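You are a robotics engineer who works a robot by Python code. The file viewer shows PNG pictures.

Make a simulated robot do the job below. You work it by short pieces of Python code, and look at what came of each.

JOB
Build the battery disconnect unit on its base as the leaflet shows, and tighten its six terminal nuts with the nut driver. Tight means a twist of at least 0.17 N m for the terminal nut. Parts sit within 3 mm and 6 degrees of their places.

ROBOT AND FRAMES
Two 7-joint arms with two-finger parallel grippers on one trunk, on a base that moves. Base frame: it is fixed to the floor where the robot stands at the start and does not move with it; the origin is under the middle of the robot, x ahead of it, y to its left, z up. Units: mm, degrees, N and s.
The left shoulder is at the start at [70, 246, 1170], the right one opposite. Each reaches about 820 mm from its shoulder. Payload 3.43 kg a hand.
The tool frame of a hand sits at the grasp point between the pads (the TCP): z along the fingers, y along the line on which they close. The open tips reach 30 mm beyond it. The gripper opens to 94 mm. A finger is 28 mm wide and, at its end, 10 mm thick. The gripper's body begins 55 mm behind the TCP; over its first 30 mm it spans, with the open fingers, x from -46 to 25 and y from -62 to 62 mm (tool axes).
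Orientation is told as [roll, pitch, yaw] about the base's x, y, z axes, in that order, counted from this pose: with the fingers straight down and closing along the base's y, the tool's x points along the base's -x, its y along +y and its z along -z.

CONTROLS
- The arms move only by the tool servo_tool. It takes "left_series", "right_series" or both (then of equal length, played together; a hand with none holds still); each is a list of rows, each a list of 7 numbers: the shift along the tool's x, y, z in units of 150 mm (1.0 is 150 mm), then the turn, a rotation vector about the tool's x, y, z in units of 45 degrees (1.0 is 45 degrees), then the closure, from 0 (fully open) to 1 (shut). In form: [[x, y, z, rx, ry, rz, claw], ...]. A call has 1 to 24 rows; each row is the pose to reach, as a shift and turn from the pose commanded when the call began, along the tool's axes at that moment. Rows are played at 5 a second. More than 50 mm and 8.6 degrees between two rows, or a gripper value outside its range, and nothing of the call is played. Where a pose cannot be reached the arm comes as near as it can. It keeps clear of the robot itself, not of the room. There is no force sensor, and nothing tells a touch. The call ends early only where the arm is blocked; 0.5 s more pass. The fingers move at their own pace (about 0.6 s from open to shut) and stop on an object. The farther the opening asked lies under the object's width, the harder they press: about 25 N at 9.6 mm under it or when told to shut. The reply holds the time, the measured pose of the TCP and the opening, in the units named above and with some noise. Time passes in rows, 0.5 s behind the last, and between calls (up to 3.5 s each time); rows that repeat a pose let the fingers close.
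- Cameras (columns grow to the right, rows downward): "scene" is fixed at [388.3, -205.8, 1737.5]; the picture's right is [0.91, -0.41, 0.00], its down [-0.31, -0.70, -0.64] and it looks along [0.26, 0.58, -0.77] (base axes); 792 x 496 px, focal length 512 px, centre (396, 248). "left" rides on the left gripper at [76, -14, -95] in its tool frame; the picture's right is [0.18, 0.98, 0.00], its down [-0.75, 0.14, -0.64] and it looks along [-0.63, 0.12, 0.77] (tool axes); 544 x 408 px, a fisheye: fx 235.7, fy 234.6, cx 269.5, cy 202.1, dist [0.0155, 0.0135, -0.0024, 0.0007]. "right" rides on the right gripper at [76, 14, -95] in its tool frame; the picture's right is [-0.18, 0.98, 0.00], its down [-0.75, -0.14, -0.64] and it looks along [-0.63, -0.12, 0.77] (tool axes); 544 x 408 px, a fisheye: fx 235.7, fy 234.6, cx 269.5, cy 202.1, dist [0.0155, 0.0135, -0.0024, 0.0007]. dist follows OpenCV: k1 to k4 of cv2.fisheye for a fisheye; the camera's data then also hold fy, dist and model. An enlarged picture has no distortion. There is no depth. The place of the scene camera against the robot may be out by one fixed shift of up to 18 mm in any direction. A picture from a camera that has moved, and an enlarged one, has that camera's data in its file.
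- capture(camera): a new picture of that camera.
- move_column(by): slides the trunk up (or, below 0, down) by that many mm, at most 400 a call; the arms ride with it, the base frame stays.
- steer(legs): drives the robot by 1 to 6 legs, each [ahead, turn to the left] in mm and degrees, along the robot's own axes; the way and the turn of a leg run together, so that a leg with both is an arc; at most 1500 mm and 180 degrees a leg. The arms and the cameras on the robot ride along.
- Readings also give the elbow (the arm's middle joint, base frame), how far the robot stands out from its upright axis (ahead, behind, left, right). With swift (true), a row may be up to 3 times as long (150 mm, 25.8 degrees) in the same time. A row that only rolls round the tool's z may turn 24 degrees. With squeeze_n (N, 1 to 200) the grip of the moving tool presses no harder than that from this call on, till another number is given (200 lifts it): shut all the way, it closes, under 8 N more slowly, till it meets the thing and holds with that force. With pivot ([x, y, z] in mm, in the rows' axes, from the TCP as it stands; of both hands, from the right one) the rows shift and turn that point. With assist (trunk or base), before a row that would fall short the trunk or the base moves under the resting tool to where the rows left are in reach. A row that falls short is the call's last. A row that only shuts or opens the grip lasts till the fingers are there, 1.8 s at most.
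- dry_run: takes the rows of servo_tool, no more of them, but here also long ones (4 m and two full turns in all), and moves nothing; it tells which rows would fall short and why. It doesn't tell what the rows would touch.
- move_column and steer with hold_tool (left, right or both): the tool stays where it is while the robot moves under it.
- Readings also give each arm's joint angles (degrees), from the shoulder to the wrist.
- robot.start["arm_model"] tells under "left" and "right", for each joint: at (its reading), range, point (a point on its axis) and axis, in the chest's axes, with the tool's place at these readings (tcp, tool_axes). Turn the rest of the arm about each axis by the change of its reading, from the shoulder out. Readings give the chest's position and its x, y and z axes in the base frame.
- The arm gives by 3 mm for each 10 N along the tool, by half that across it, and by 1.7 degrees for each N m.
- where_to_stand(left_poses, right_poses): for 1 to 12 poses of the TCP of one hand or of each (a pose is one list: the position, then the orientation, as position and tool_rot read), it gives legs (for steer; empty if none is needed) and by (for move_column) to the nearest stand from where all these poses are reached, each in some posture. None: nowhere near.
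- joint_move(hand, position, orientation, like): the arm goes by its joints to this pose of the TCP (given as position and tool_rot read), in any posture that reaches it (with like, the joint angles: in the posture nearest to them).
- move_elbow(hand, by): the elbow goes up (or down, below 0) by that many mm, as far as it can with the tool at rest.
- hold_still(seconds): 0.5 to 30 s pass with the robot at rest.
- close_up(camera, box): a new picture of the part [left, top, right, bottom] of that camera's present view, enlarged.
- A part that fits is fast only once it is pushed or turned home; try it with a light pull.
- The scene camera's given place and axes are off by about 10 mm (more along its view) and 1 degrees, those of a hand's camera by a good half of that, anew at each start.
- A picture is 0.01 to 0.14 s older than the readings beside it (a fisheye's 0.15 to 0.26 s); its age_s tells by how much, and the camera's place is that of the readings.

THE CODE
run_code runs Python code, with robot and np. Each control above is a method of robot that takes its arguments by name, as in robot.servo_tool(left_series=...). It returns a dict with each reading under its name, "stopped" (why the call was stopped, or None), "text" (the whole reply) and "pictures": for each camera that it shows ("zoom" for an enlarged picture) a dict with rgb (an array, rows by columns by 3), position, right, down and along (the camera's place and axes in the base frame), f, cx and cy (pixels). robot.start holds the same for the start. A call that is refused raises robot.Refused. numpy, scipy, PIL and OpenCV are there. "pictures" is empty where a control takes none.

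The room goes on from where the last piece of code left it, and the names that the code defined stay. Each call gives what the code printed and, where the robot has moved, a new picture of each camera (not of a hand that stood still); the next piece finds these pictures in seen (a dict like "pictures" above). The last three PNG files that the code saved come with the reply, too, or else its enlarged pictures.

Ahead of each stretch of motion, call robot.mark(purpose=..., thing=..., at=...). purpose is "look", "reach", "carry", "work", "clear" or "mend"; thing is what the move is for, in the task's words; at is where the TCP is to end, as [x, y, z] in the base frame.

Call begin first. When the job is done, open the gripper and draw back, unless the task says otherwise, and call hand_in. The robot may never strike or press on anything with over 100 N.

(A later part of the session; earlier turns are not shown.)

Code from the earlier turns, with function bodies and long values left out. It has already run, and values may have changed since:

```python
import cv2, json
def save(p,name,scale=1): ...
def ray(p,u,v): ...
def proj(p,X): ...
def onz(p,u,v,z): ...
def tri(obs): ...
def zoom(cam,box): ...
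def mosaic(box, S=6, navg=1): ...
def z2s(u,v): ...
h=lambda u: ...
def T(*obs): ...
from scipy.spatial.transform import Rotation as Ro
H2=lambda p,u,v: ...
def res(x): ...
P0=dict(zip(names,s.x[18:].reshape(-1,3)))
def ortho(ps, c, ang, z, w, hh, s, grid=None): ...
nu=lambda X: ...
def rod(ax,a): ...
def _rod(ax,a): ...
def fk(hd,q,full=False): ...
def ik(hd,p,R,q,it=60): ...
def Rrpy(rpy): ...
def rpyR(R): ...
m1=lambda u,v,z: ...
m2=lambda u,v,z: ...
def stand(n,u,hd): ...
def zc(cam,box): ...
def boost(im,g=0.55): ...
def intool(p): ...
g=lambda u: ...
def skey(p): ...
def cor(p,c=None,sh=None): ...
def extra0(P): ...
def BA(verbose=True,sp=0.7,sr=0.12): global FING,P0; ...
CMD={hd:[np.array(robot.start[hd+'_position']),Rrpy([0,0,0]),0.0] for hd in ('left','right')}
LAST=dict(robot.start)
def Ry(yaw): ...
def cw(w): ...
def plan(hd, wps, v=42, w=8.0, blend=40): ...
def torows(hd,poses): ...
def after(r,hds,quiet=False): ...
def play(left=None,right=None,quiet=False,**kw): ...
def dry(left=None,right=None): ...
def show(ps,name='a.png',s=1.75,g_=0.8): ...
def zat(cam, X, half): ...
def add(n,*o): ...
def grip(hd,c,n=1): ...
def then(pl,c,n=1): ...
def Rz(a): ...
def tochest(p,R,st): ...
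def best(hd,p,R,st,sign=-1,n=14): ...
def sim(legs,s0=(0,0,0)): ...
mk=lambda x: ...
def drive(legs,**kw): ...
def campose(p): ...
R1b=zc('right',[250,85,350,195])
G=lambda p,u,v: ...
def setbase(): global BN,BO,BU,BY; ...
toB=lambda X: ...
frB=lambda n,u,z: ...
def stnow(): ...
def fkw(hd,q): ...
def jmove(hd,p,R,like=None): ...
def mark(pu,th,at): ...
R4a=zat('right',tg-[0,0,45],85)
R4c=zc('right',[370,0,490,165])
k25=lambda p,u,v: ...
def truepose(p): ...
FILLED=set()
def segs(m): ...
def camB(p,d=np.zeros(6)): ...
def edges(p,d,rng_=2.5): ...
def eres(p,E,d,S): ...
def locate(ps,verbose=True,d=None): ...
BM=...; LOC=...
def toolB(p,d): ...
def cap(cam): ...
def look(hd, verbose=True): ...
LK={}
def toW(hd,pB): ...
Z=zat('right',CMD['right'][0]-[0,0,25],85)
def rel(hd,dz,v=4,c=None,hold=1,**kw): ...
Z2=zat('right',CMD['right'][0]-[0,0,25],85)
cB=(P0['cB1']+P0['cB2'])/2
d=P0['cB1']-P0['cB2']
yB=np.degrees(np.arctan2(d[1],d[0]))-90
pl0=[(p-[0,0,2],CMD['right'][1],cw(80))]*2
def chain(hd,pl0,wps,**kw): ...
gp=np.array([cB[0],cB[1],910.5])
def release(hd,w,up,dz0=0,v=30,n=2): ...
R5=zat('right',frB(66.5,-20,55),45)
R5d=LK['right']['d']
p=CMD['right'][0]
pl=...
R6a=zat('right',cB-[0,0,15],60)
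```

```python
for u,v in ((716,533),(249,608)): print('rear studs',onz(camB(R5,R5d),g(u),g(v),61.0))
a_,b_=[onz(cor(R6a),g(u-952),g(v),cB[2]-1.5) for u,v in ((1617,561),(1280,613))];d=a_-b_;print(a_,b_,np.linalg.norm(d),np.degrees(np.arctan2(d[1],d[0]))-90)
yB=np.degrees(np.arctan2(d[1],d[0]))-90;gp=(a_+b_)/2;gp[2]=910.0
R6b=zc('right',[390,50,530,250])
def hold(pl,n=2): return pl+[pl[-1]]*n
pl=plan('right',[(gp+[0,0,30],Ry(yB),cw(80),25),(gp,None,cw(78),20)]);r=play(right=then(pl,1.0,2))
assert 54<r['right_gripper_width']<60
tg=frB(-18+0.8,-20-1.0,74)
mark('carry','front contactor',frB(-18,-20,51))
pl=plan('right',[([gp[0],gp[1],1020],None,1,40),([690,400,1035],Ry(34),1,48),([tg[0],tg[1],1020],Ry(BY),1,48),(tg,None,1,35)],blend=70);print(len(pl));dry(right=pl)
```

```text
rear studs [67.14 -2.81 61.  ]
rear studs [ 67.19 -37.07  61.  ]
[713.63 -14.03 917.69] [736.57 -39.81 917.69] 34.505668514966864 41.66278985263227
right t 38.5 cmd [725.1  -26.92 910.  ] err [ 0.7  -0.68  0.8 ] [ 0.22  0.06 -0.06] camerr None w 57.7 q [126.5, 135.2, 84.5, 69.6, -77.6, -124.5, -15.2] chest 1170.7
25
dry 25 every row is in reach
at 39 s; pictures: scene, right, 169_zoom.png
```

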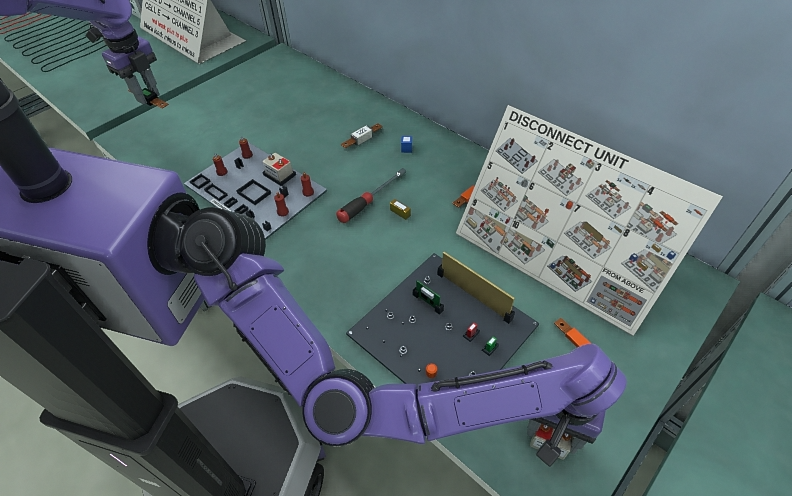

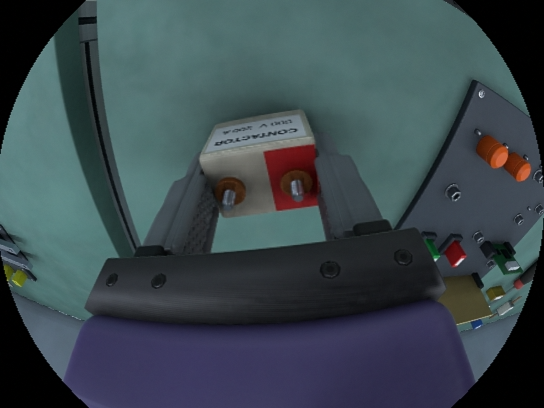

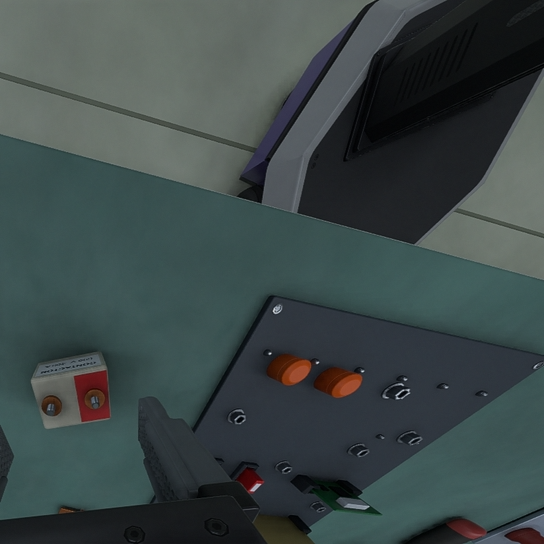

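```python
tg=frB(-18+0.8,-20-1.0,76)
pl=hold(plan('right',[([gp[0],gp[1],1010],None,1,46),([675,400,1020],Ry(34),1,49),([tg[0],tg[1],1010],Ry(BY),1,49),(tg,None,1,38)],blend=90),1);print(len(pl))
r=play(right=pl)
t,Rt=look('right');Z=zat('right',CMD['right'][0]-[0,0,25],85);show([Z],'a.png',1.75)
```

```text
24
right t 43.9 cmd [419.73 772.99 942.62] err [0.07 1.11 0.08] [-0.18 -0.09  0.28] camerr None w 57.7 q [85.2, 27.8, 89.1, 104.4, -60.9, -106.9, 133.9] chest 1169.9
locate n 370 inl 369 med 0.19 d [-2.19  1.5  -1.98  0.04  0.04  0.01] sd [0.21 0.1  0.06 0.03 0.07 0.02]
right toolB [-18.93 -19.71  75.62] rpy [-0.14 -0.06  0.17] off [-1.73  1.29 -0.38] rot off [-0.14 -0.06  0.17]
at 44 s; pictures: scene, right, a.png
```

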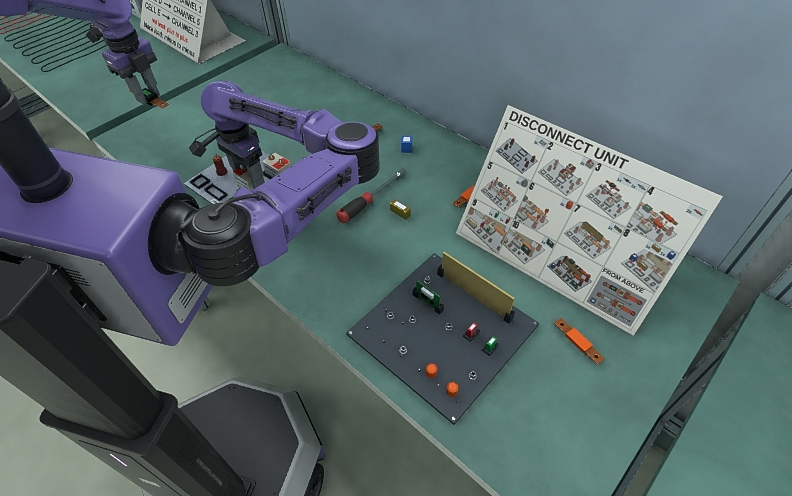

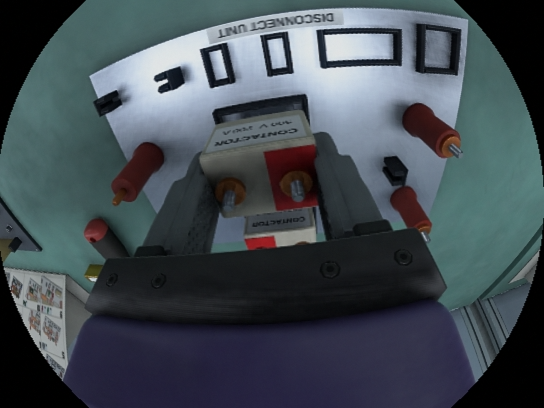

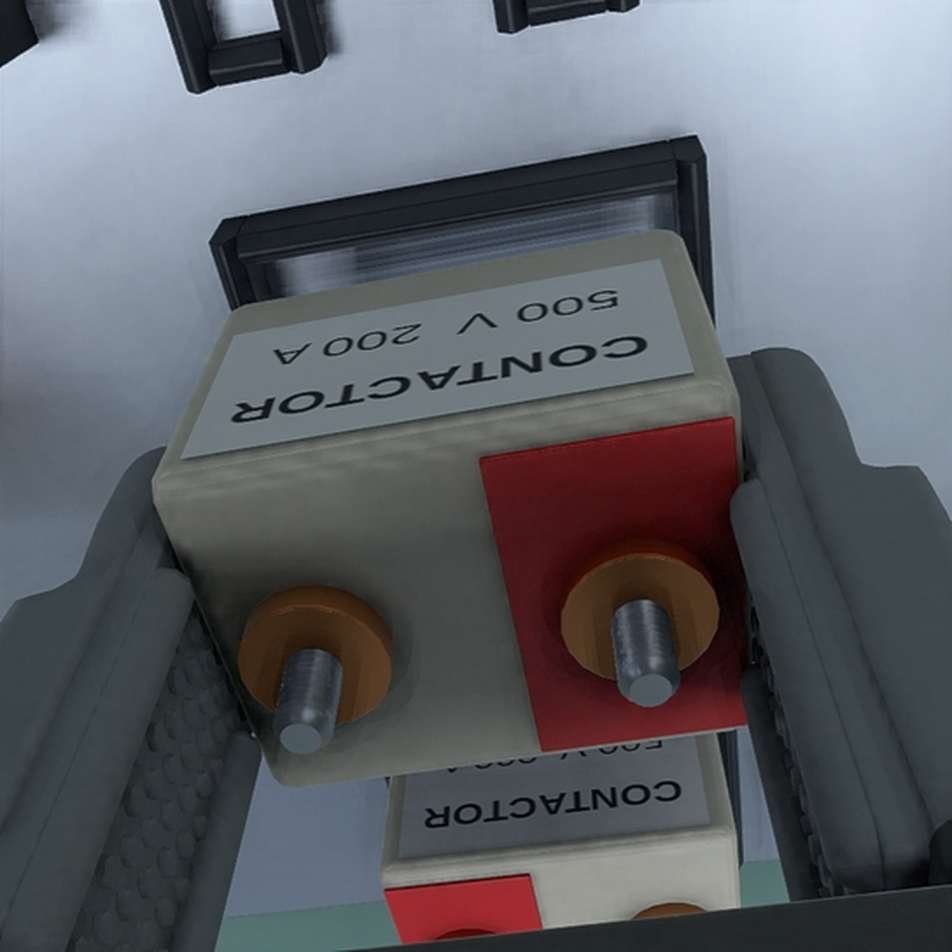

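```python
from scipy.optimize import brentq
def pair(p,uv1,uv2,L):
    q=cor(intool(p));f=lambda z:np.linalg.norm(onz(q,*uv1,z)-onz(q,*uv2,z))-L
    z=brentq(f,-60,120);return onz(q,*uv1,z),onz(q,*uv2,z)
a_,b_=pair(Z,(g(650),g(689)),(g(300),g(738)),34.07);print(a_,b_);c=(a_+b_)/2
c[0]=0.5*(c[0]+onz(cor(intool(Z)),g(475),g(713.5),-10.2)[0]);print(c)
tB=np.array([-18,-20,0.])-Rt@np.array([c[0],c[1],0]);print(tB)
zs=51.2
mark('work','front contactor',toW('right',[tB[0],tB[1],zs]))
pl=plan('right',[(toW('right',[tB[0],tB[1],65]),None,1,12),(toW('right',[tB[0],tB[1],zs-7]),None,1,6)],blend=5)
r=play(right=hold(pl,1));FILLED.add('cF')
t,Rt=look('right')
r=rel('right',LK['right']['off'][2]+0.4+2.2,hold=2);t,Rt=look('right')
```

```text
[  1.1   17.19 -10.41] [  0.63 -16.87 -10.41]
[  0.78   0.16 -10.41]
[-17.22 -20.16   0.  ]
right t 45.4 cmd [421.46 773.36 911.2 ] err [-0.26  0.24  7.9 ] [0.45 0.   0.18] camerr None w 58.0 q [82.2, 27.8, 88.6, 103.5, -65.4, -104.4, 132.0] chest 1170.2
locate n 348 inl 348 med 0.22 d [-1.2   1.29 -1.09 -0.04 -0.01  0.04] sd [0.16 0.08 0.05 0.02 0.06 0.02]
right toolB [-17.31 -20.35  51.29] rpy [ 0.42 -0.23  0.13] off [-1.82  1.1   6.71] rot off [ 0.42 -0.23  0.13]
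right t 46.7 cmd [421.46 773.36 920.51] err [-0.06  0.44 -1.11] [ 0.18  0.09 -0.02] camerr None w 58.0 q [82.8, 27.9, 88.1, 103.8, -64.8, -104.3, 132.3] chest 1166.8
locate n 350 inl 350 med 0.24 d [-0.11 -0.13 -1.49  0.07 -0.04  0.12] sd [0.16 0.08 0.05 0.02 0.06 0.02]
right toolB [-17.12 -20.19  51.48] rpy [ 0.2  -0.04  0.12] off [-1.63  1.25 -2.41] rot off [ 0.2  -0.04  0.12]
at 47 s; pictures: scene, right, 188_zoom.png, 189_zoom.png, 190_zoom.png
```

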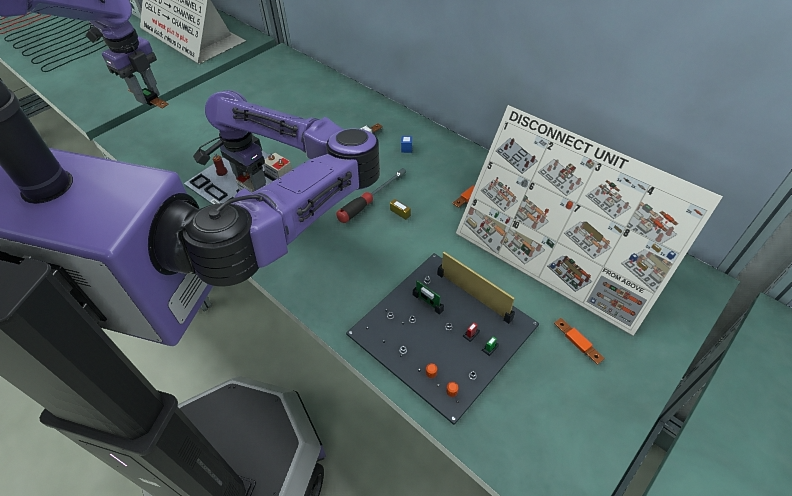

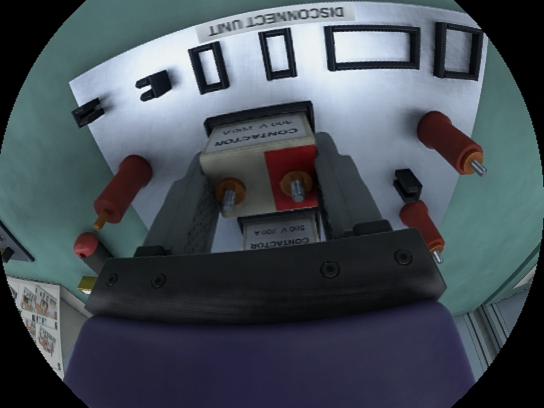

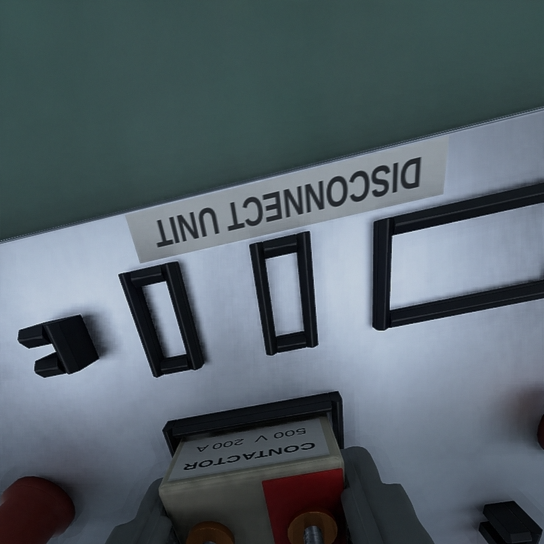

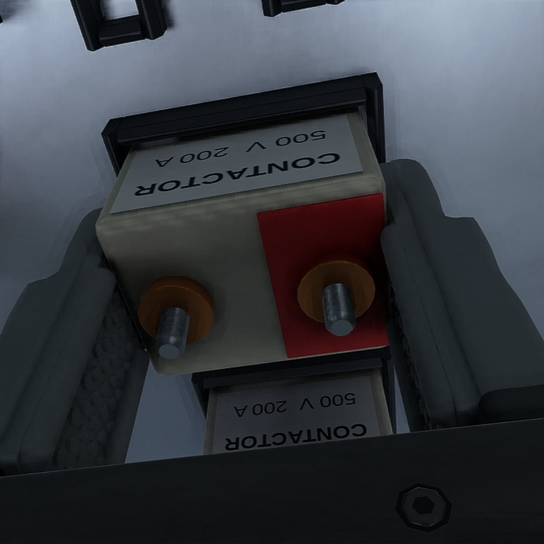

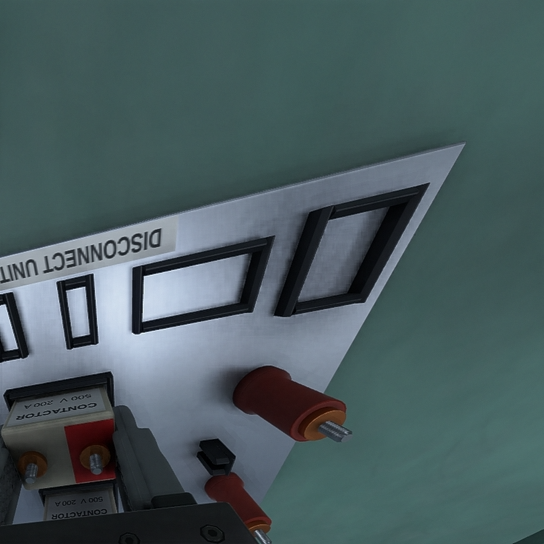

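```python
r=rel('right',1.3,hold=1);t,Rt=look('right')
assert t[2]<52.0
mark('clear','front contactor',CMD['right'][0]+[0,0,100])
r=release('right',80,105,-2.5,v=40)
t,Rt=look('right');R7=zat('right',frB(-18,-20,55),40);R7d=LK['right']['d']
fu=(P0['fu1']+P0['fu2'])/2;d=P0['fu2']-P0['fu1'];yF=np.degrees(np.arctan2(d[1],d[0]));print(fu,yF)
mark('reach','main fuse',[fu[0],fu[1],900])
r=drive([[80,0]])
def resync(hd):
    a,b=campose(cap(hd));pm=np.array(LAST[hd+'_position']);Rm=Rrpy(LAST[hd+'_tool_rot']);p=(a+pm)/2
    dy=np.degrees((Ro.from_matrix(b@CMD[hd][1].T).as_rotvec()[2]+Ro.from_matrix(Rm@CMD[hd][1].T).as_rotvec()[2])/2)
    print('resync',hd,p-CMD[hd][0],dy);CMD[hd][0][:2]=p[:2];CMD[hd][1]=Rz(dy)@CMD[hd][1]
resync('left');resync('right');show([R7],'a.png',1.2)
```

```text
right t 47.4 cmd [421.46 773.36 921.81] err [ 0.04  0.64 -2.21] [ 0.18  0.09 -0.02] camerr None w 58.0 q [82.9, 28.0, 88.1, 103.9, -64.7, -104.2, 132.3] chest 1166.8
locate n 350 inl 350 med 0.23 d [-1.24  0.4  -1.85 -0.04  0.01  0.05] sd [0.16 0.08 0.05 0.02 0.06 0.02]
right toolB [-17.03 -20.29  51.89] rpy [ 0.22 -0.01  0.02] off [-1.54  1.16 -3.3 ] rot off [ 0.22 -0.01  0.02]
right t 49.4 cmd [ 421.46  773.36 1024.31] err [ 0.44  0.04 -0.01] [ 0.18  0.09 -0.02] camerr None w 80.0 q [95.5, 28.1, 91.7, 104.2, -47.0, -113.4, 136.9] chest 1166.9
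locate n 477 inl 477 med 0.17 d [-1.85  0.84 -2.16  0.09 -0.09 -0.01] sd [0.17 0.17 0.08 0.03 0.04 0.01]
right toolB [-16.91 -21.69 156.07] rpy [ 0.27 -0.03  0.  ] off [-1.41 -0.25 -1.62] rot off [ 0.27 -0.03  0.  ]
[738.78 860.62 875.49] 17.89718199197601
robot [156.4 518.5  50. ]
left t 51.5 cmd [ 312.1 1093.3 1060. ] err [ 1.2  1.1 -1.3] [0.22 0.01 0.1 ] camerr None w 27.3 q [149.8, -4.1, -3.9, 92.1, 24.9, -67.8, -96.0] chest 1167.6
right t 51.5 cmd [ 475.16  834.46 1024.31] err [-1.06  1.84 -0.01] [-0.    0.22 -0.02] camerr None w 80.0 q [95.6, 28.1, 91.5, 104.1, -46.7, -113.5, 136.9] chest 1167.6
resync left [ 0.81  0.48 -0.35] 0.09219985263853986
resync right [-1.03  1.37  0.14] 0.05898961905945499
at 51 s; pictures: scene, right, left, a.png
```

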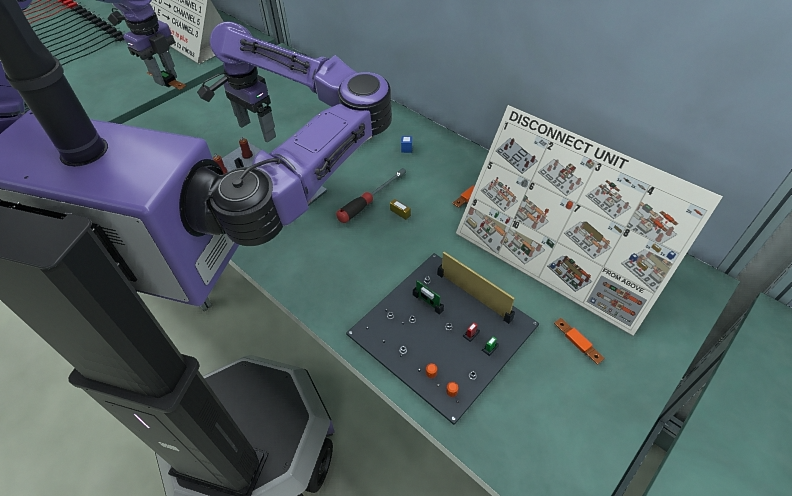

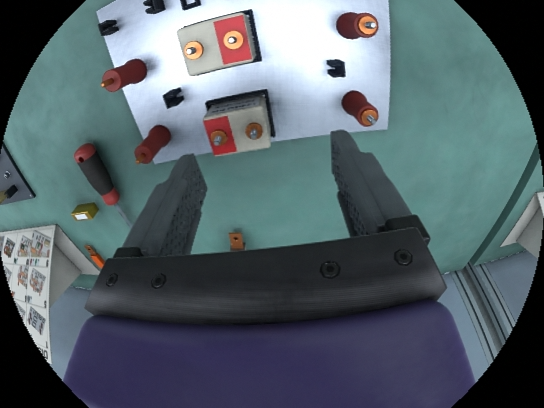

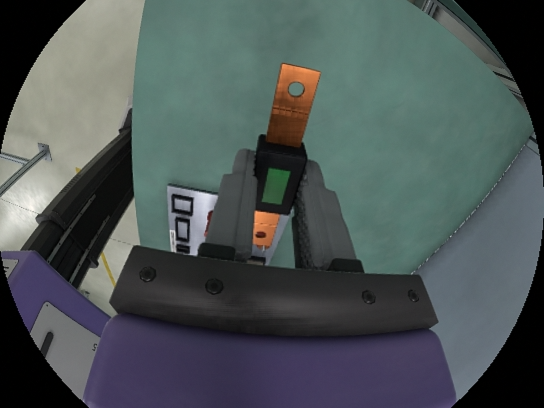

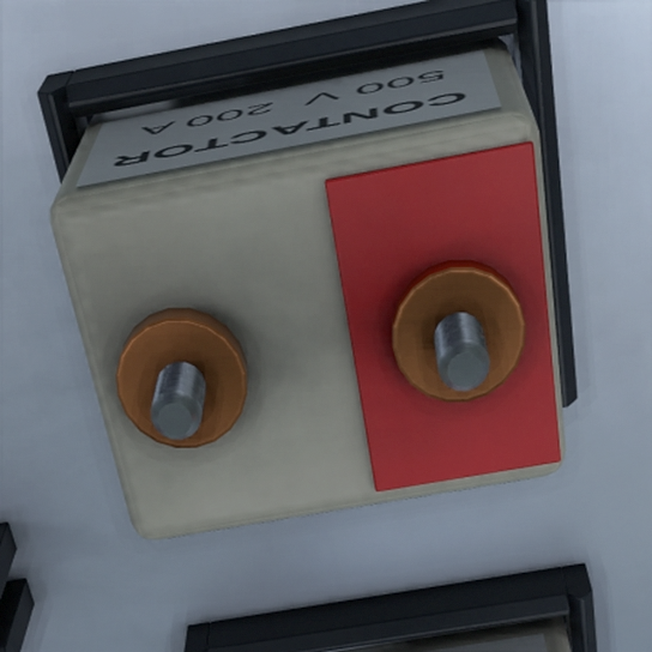

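```python
t,Rt=look('right');R8d=LK['right']['d']
R8a=zc('right',[170,0,270,90]);R8b=zc('right',[195,90,280,170]);R8c=zc('right',[325,0,405,70]);R8e=zc('right',[330,80,400,150])
show([R8a,R8b],'a.png');show([R8c,R8e],'b.png')
```

```text
locate n 266 inl 265 med 0.22 d [-1.09  0.06 -0.02  0.06 -0.24  0.04] sd [0.4  0.17 0.07 0.04 0.07 0.02]
right toolB [ 58.72  10.58 158.25] rpy [-0.01 -0.01  0.17] off [-0.87 -0.23  0.56] rot off [-0.01 -0.01  0.11]
at 51 s; pictures: a.png, b.png
```

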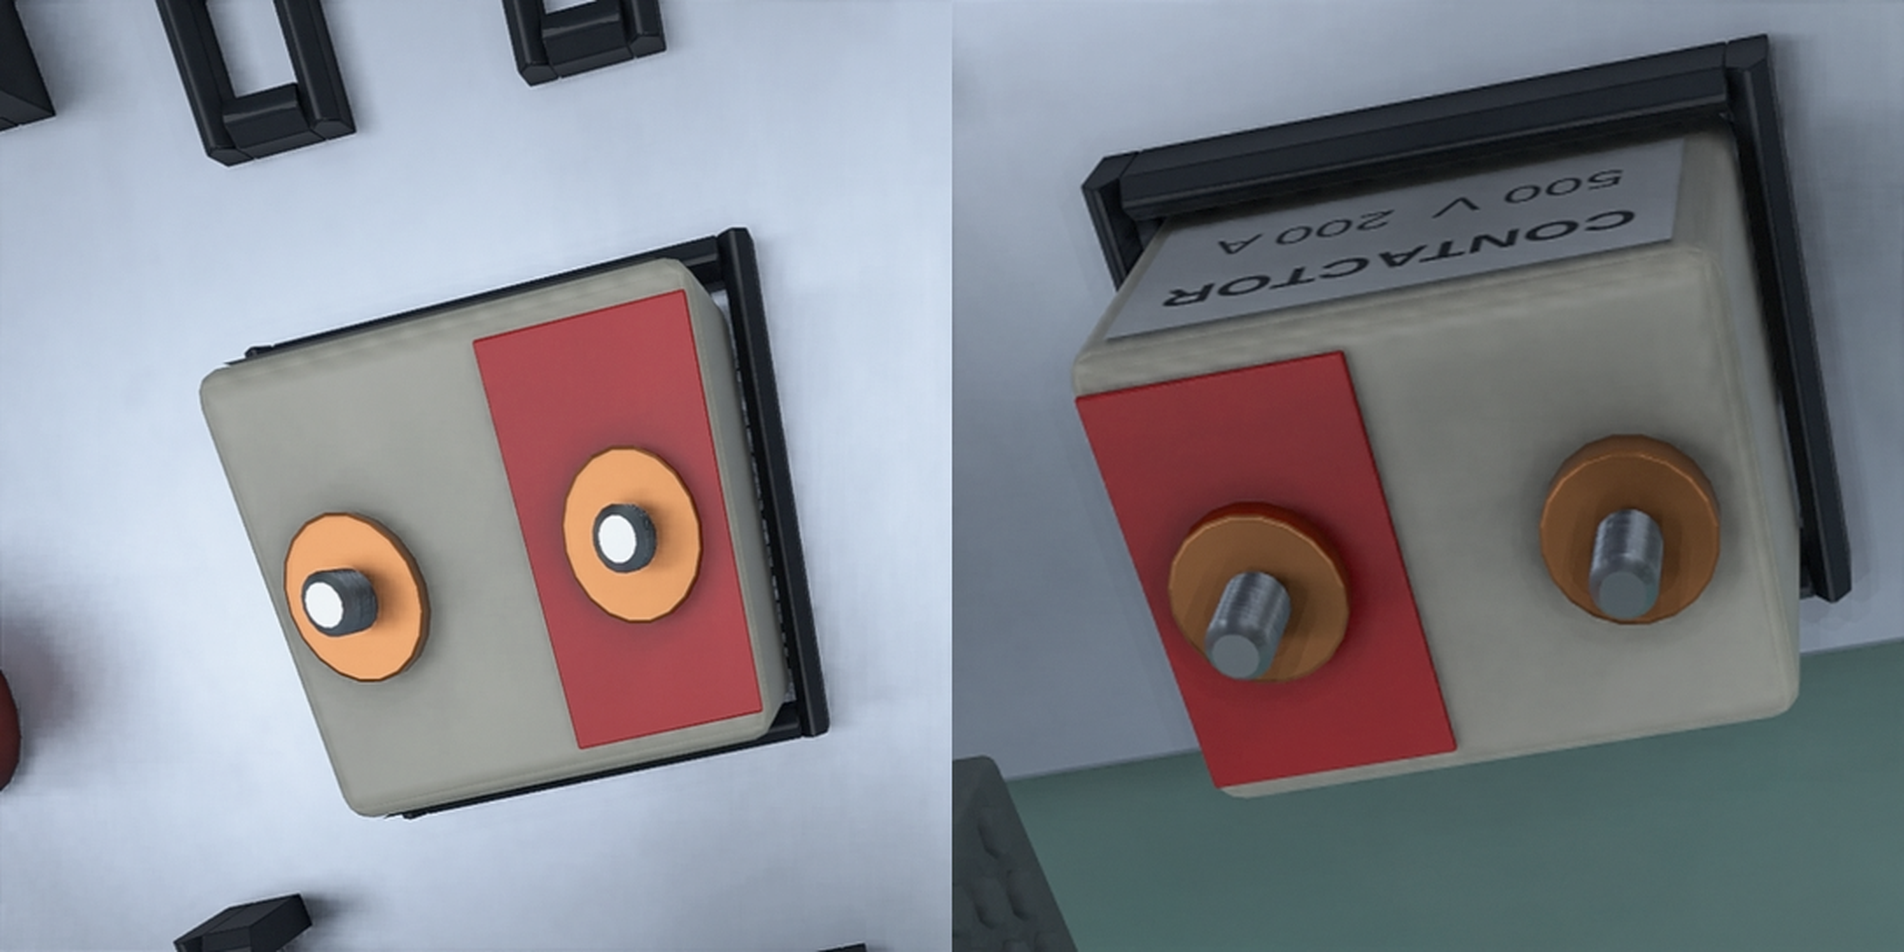

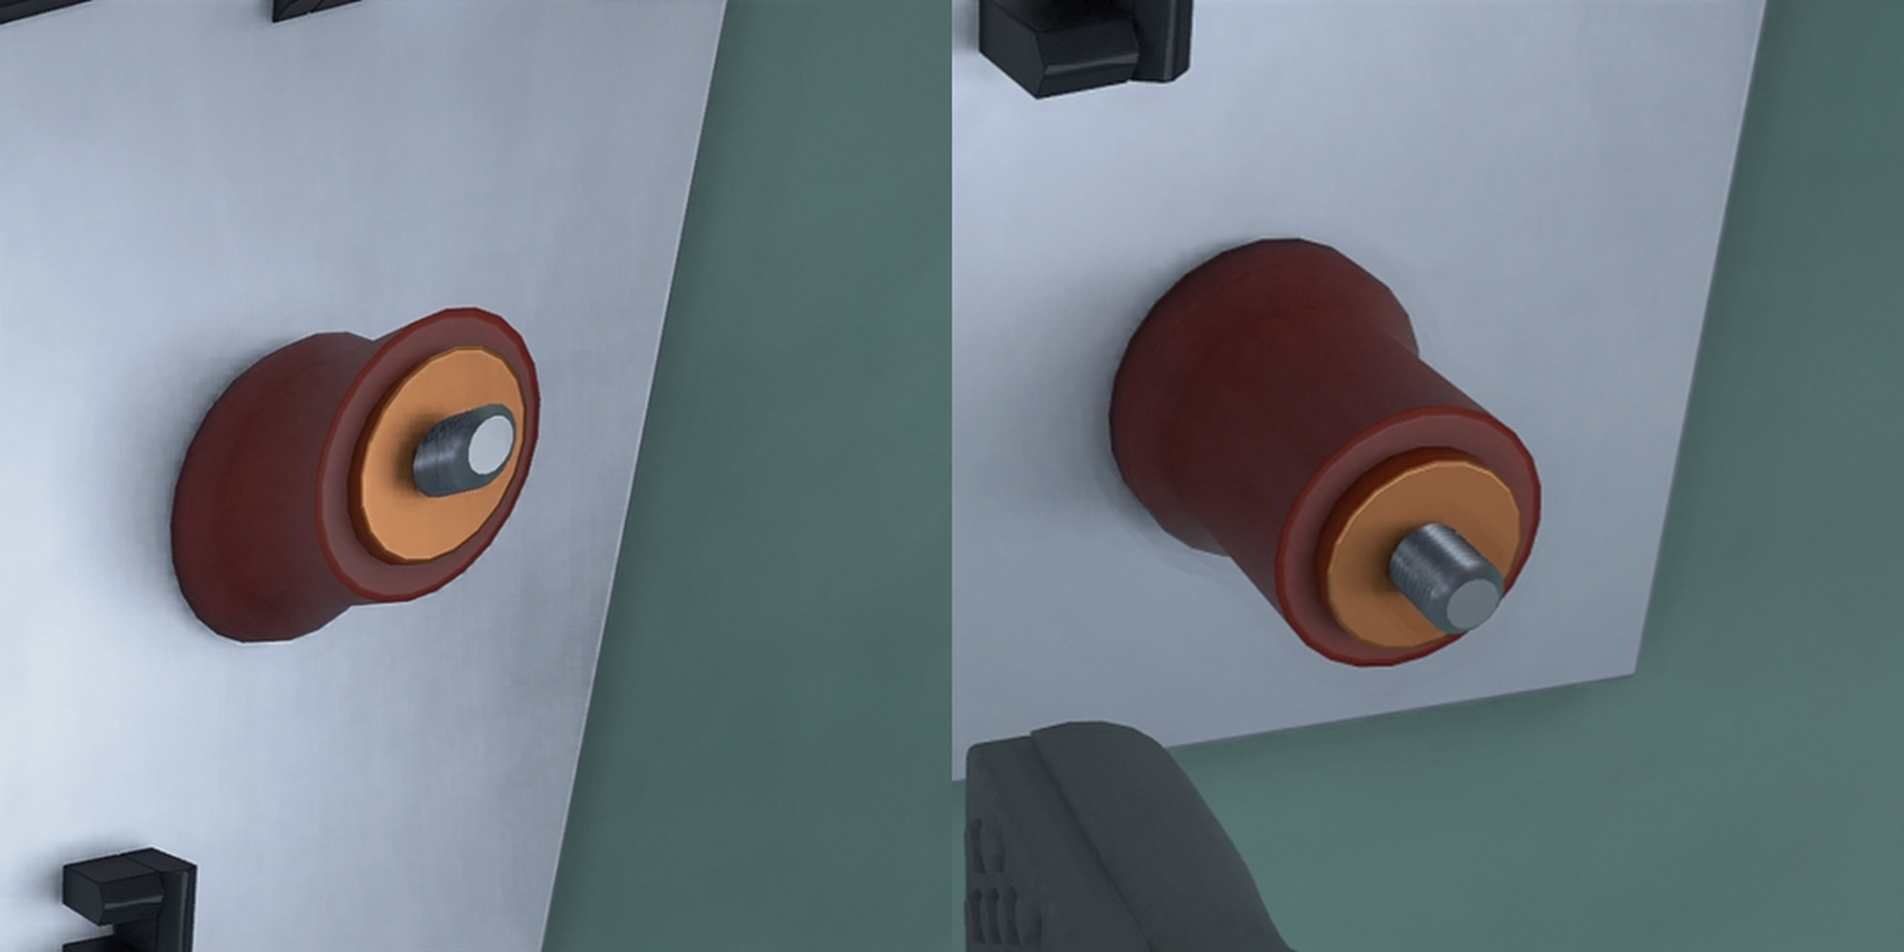

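```python
k12=lambda u:(u+.5)/1.2-.5
def GB(p,d,u,v): return (camB(p,d),g(u-952 if u>=952 else u),g(v))
c7=camB(R7,R7d)
print('F-left',tri([GB(R8a,R8d,617,539),(c7,k12(464),k12(367))]))
print('F-right',tri([GB(R8a,R8d,322,606),(c7,k12(174),k12(420))]))
print('F red',tri([GB(R8a,R8d,473,342),(c7,k12(326),k12(180))]),tri([GB(R8a,R8d,581,749),(c7,k12(375),k12(491))]))
print('F pad',tri([GB(R8a,R8d,631,535),(c7,k12(458),k12(335))]))
print('R-left',tri([GB(R8b,R8d,1623,595),GB(R5,R5d,716,533)]),tri([GB(R8b,R8d,1623,595),GB(R4a,LOC['R4'][0],1597,766)])[0]*0)
print('R-right',tri([GB(R8b,R8d,1234,657),GB(R5,R5d,249,608)]))
print('R red',tri([GB(R8b,R8d,1342,351),GB(R5,R5d,380,245)]),tri([GB(R8b,R8d,1457,750),GB(R5,R5d,475,712)]))
print('sFL',tri([GB(R8c,R8d,491,445),GB(R4c,LOC['R4'][0],1669,318),GB(R1b,LOC['R1'][0],1471,625)]))
print('sRL',tri([GB(R8e,R8d,1472,604),GB(R4c,LOC['R4'][0],1361,908),GB(R1b,LOC['R1'][0],1361,909)]))
for z in (47,48,49,50): print(z,onz(*GB(R8c,R8d,442,453),z),onz(*GB(R8e,R8d,1424,553),z))
```

```text
F-left (array([-14.3 ,  -3.66,  52.39]), [0.7252545472160119, 0.7252545472160181])
F-right (array([-14.19, -39.36,  53.19]), [0.7139683125165464, 0.7139683125165405])
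F red (array([-34.03, -17.07,  37.93]), [0.735812280113372, 0.7358122801133888]) (array([  5.71, -17.15,  37.55]), [0.5210205433762886, 0.5210205433762931])
F pad (array([-14.45,  -3.64,  41.57]), [0.6181146677050318, 0.6181146677050328])
R-left (array([71.31, -3.09, 55.87]), [1.618994357060378, 1.6189943570603913]) [0. 0. 0.]
R-right (array([ 73.79, -39.96,  50.41]), [1.5149805045146512, 1.514980504514679])
R red (array([ 50.64, -24.4 ,  43.92]), [1.7044812724005207, 1.7044812724005296]) (array([ 93.53, -25.86,  35.98]), [1.377778676156674, 1.3777786761567146])
sFL (array([-16.6 , 106.07,  60.07]), [2.3681966931733593, 1.6876418164413884, 1.031801106213814])
sRL (array([ 68.25, 106.29,  59.89]), [2.2144352796277618, 1.5311309957465602, 1.1378587562645528])
47 [-14.64 106.92  47.  ] [ 70.94 107.01  47.  ]
48 [-14.63 106.53  48.  ] [ 70.54 106.61  48.  ]
49 [-14.61 106.14  49.  ] [ 70.13 106.22  49.  ]
50 [-14.6  105.74  50.  ] [ 69.73 105.82  50.  ]
at 51 s; pictures: none, as the robot has not moved
```

```python
def overlay(p,d,s=1.75,pts=(),lines=True):
    im=np.ascontiguousarray(cv2.resize(boost(p['rgb'],0.8),None,fx=s,fy=s,interpolation=cv2.INTER_CUBIC));q=camB(p,d)
    def P(X): return (proj(q,X)+0.5)*s-0.5
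    if lines:
        for nm,ax,c,sg,a,b,kind in segs(BM):
            X=np.zeros((2,3));X[:,ax]=c;X[:,1-ax]=[a,b]
            if (q['position']-X[0])[ax]*sg<0 or ((X-q['position'])@q['along']).min()<5: continue
            uv=P(X);cv2.line(im,tuple(int(v*16) for v in uv[0]),tuple(int(v*16) for v in uv[1]),(0,255,0),1,cv2.LINE_AA,4)
    for X in pts:
        X=np.atleast_2d(np.array(X,float));uv=(P(X)*16).astype(np.int32)
        if len(X)==1: cv2.circle(im,tuple(int(v) for v in uv[0]),40,(255,0,255),1,cv2.LINE_AA,4)
        else: cv2.polylines(im,[uv],True,(255,255,0),1,cv2.LINE_AA,4)
    return im
def locate_ms(ps,verbose=True):
    best_=None
    for d0 in ([0,0,0],[-4,0,0],[4,0,0],[0,4,0],[0,-4,0],[0,0,3],[0,0,-3]):
        d,Es=locate(ps,False,np.array(d0+[0,0,0.]));n=sum(len(E) for p,E in Es)
        if verbose: print(d0,n,d)
        if best_ is None or n>best_[0]: best_=(n,d)
    return locate(ps,verbose,best_[1])
d2,_=locate_ms(LK['right']['ps']+[R8a,R8b,R8c,R8e])
save(np.hstack([overlay(R8a,d2),overlay(R8b,d2)]),'a.png')
```

```text
[0, 0, 0] 327 [-0.71 -0.18 -0.03  0.1  -0.23  0.  ]
[-4, 0, 0] 761 [-4.58 -0.15  0.03  0.09 -0.21  0.01]
[4, 0, 0] 284 [ 3.3  -0.12 -0.04  0.08 -0.23  0.01]
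[0, 4, 0] 758 [-4.56 -0.14  0.02  0.09 -0.2   0.01]
[0, -4, 0] 304 [-5.27  0.26  0.82 -0.05 -0.39  0.03]
[0, 0, 3] 761 [-4.58 -0.15  0.03  0.09 -0.21  0.01]
[0, 0, -3] 761 [-4.58 -0.15  0.03  0.09 -0.21  0.01]
locate n 761 inl 760 med 0.3 d [-4.58 -0.15  0.03  0.09 -0.21  0.01] sd [0.17 0.11 0.03 0.02 0.04 0.01]
at 51 s; pictures: a.png
```

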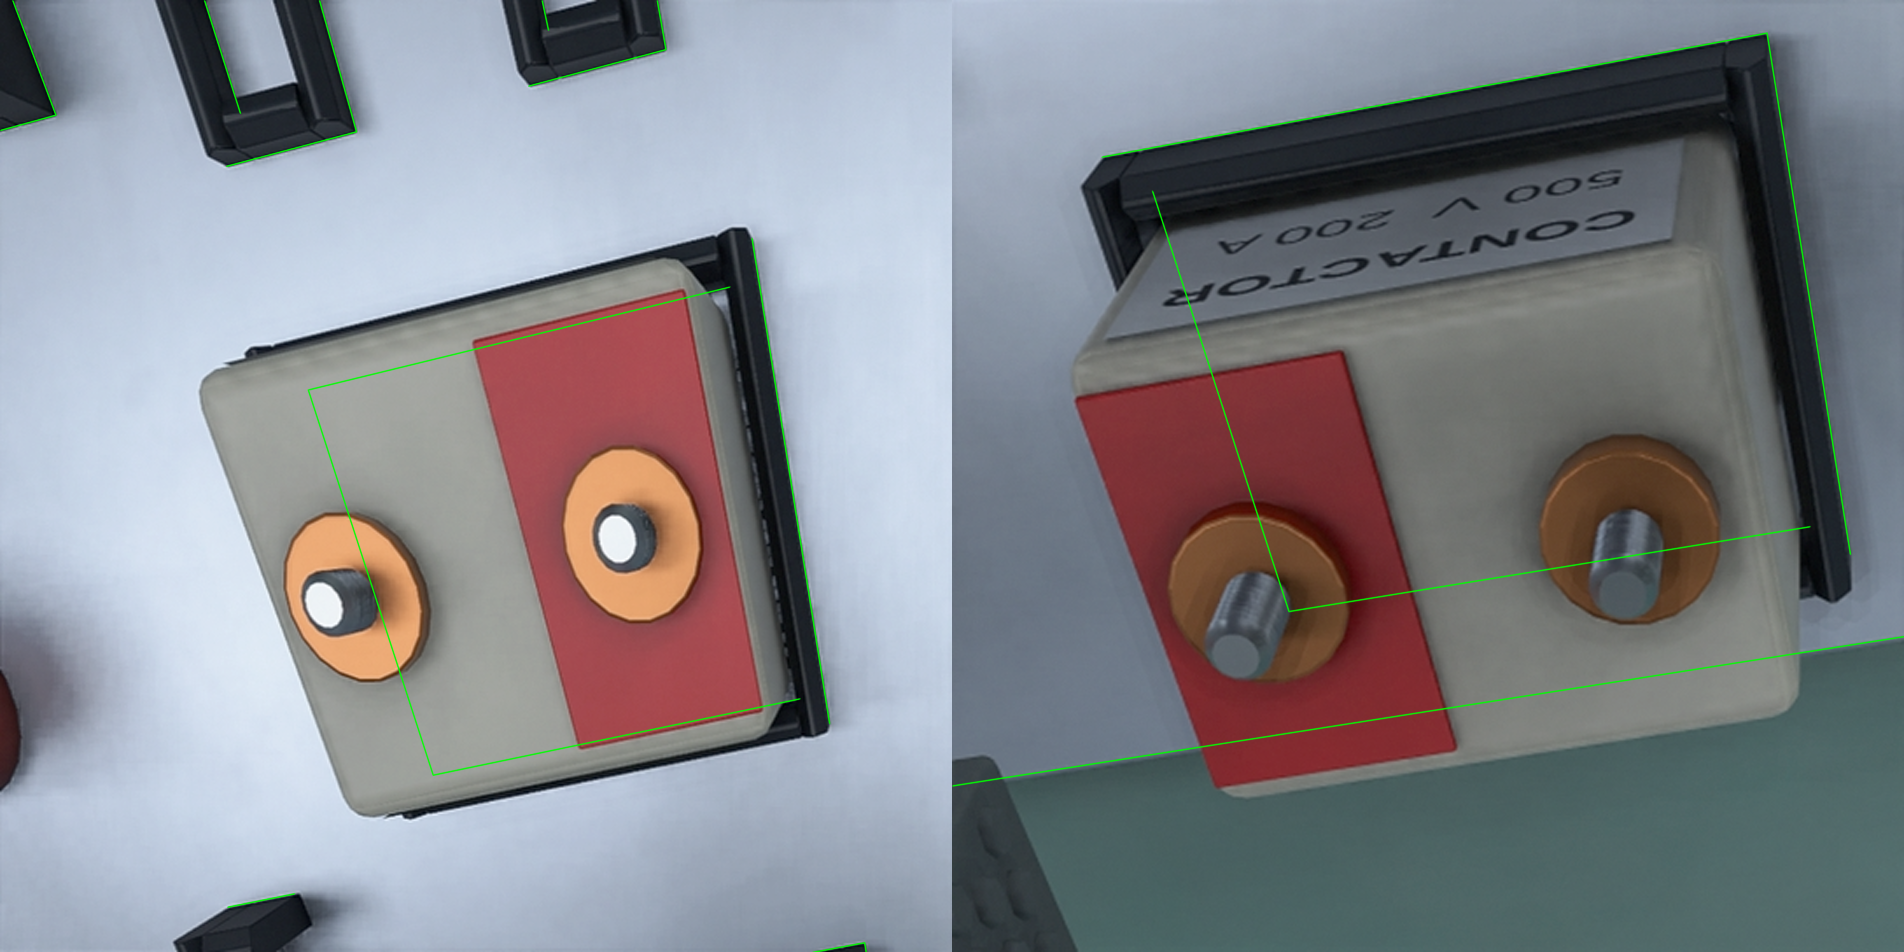

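```python
R8d=d2
ST={}
ST['FL']=tri([GB(R8a,R8d,617,539),(c7,k12(464),k12(367))]);ST['FR']=tri([GB(R8a,R8d,322,606),(c7,k12(174),k12(420))])
ST['RL']=tri([GB(R8b,R8d,1623,595),GB(R5,R5d,716,533)]);ST['RR']=tri([GB(R8b,R8d,1234,657),GB(R5,R5d,249,608)])
ST['PF']=tri([GB(R8c,R8d,491,445),GB(R4c,LOC['R4'][0],1669,318),GB(R1b,LOC['R1'][0],1471,625)]);ST['PR']=tri([GB(R8e,R8d,1472,604),GB(R4c,LOC['R4'][0],1361,908),GB(R1b,LOC['R1'][0],1361,909)])
for k,v in ST.items(): print(k,v)
print('F red',tri([GB(R8a,R8d,473,342),(c7,k12(326),k12(180))]),tri([GB(R8a,R8d,581,749),(c7,k12(375),k12(491))]))
print('F pad',tri([GB(R8a,R8d,631,535),(c7,k12(458),k12(335))]))
print('R red',tri([GB(R8b,R8d,1342,351),GB(R5,R5d,380,245)]),tri([GB(R8b,R8d,1457,750),GB(R5,R5d,475,712)]))
for z in (49,50,51): print(z,onz(*GB(R8c,R8d,442,453),z),onz(*GB(R8e,R8d,1424,553),z))
DL={'left':np.array([-3.,0,0,0,0,0]),'right':d2*[1,1,0,0,0,0]}
def look(hd,verbose=True,extra=()):
    ps=[zc(hd,b) for b in ([30,30,200,250],[150,0,390,130],[170,100,370,260],[340,20,510,250])]+list(extra)
    cand=[]
    for d0 in ([0,0,0],[-3.5,0,0],[3.5,0,0],[0,3.5,0],[0,-3.5,0],[0,0,3],[0,0,-3]):
        d,Es=locate(ps,False,DL[hd]+np.array(d0+[0,0,0.]));cand.append((sum(len(E) for p,E in Es),d))
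    d,Es=locate(ps,verbose,max(cand,key=lambda c:c[0])[1]);DL[hd]=d*[1,1,1,0,0,0]
    t,Rt=toolB(ps[0],d);cB=toB(CMD[hd][0])
    LK[hd]=dict(ps=ps,d=d,t=t,R=Rt,off=t-cB,dR=Rt@(Rz(BY).T@CMD[hd][1]).T)
    save(np.zeros((2,2,3),np.uint8),'z.png')
    if verbose: print(hd,'toolB',t,'rpy',rpyR(Rt),'off',t-cB,'rot off',np.degrees(Ro.from_matrix(LK[hd]['dR']).as_rotvec()))
    return t,Rt
t,Rt=look('right')
```

```text
FL (array([-17.56,  -3.17,  60.39]), [0.04198838355094481, 0.04198838355094526])
FR (array([-17.5 , -37.42,  61.22]), [0.05686326501224766, 0.056863265012263305])
RL (array([66.96, -2.82, 61.44]), [0.024263258080058706, 0.024263258080037785])
RR (array([ 66.44, -36.73,  62.57]), [0.0036941577306700063, 0.0036941577307036113])
PF (array([-18.01, 105.37,  61.41]), [0.3751251715235167, 0.1017017312843821, 0.37954127177065244])
PR (array([ 66.  , 105.29,  61.59]), [0.3602570037179432, 0.22211772813763223, 0.2624401670579671])
F red (array([-36.51, -16.02,  46.63]), [0.0432826489184949, 0.043282648918507714]) (array([  1.63, -16.13,  46.13]), [0.14383089268414845, 0.1438308926841435])
F pad (array([-17.71,  -3.15,  50.04]), [0.0658281737468667, 0.06582817374686832])
R red (array([ 47.7 , -23.84,  47.49]), [0.03332824504908745, 0.033328245049093076]) (array([ 85.94, -23.98,  46.99]), [0.08358420383009886, 0.08358420383005528])
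49 [-18.2  106.07  49.  ] [ 66.57 106.09  49.  ]
50 [-18.18 105.67  50.  ] [ 66.16 105.69  50.  ]
51 [-18.17 105.28  51.  ] [ 65.76 105.3   51.  ]
locate n 650 inl 649 med 0.23 d [-4.53  0.05  0.03  0.06 -0.2   0.03] sd [0.2  0.13 0.04 0.03 0.04 0.01]
right toolB [ 55.2   10.57 158.24] rpy [-0.    0.03  0.17] off [-4.38 -0.24  0.55] rot off [-0.    0.03  0.11]
at 51 s; pictures: none, as the robot has not moved
```

```python
STUD={'FL':(-17.6,-3.1),'FR':(-17.55,-37.3),'RL':(67.1,-2.8),'RR':(67.1,-37.0),'PF':(-18.1,105.3),'PR':(66.2,105.3),'QF':(-18.1,-123.2),'QR':(66.3,-123.3)}
off=np.array([-3.5,0.3,0]);offW=Rz(BY)@off
tl=frB(*(np.array([66.9,50.3,99])-off))
mark('carry','current sensor (shunt)',tl-[0,0,19])
pL=hold(plan('left',[(tl+[0,0,55],Ry(BY-89.76),1,35),(tl,None,1,18)],blend=30))
fp=np.array([fu[0],fu[1],965])-offW
pR=hold(plan('right',[([fp[0]-30,fp[1],1015],Ry(yF),cw(55),42),(fp,None,None,25)],blend=40))
dry(left=pL,right=pR);r=play(left=pL,right=pR)
t,Rt=look('left')
Za=zc('left',[250,45,345,140]);Zb=zc('left',[225,195,300,270]);R9=zat('right',fu,75)
show([Za,Zb],'a.png');show([R9],'b.png')
```

```text
dry 14 every row is in reach
left t 54.7 cmd [466.24 875.72 965.62] err [ 0.26 -1.62 -1.02] [ 0.14 -0.27  0.14] camerr None w 27.3 q [139.0, -12.6, 31.8, 92.7, -1.9, -54.9, -55.0] chest 1166.6
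right t 54.7 cmd [742.04 861.92 965.  ] err [-0.64 -2.72 -0.1 ] [0. 0. 0.] camerr None w 55.3 q [85.0, 30.6, 97.1, 60.8, -59.4, -112.1, 98.6] chest 1166.6
locate n 409 inl 404 med 0.22 d [-1.01  1.51 -0.6   0.1   0.03  0.04] sd [0.2  0.16 0.11 0.04 0.05 0.02]
left toolB [69.06 49.73 97.77] rpy [  0.23   0.2  -89.52] off [-1.34 -0.27 -1.23] rot off [ 0.2  -0.22  0.24]
at 55 s; pictures: scene, right, left, a.png, b.png
```

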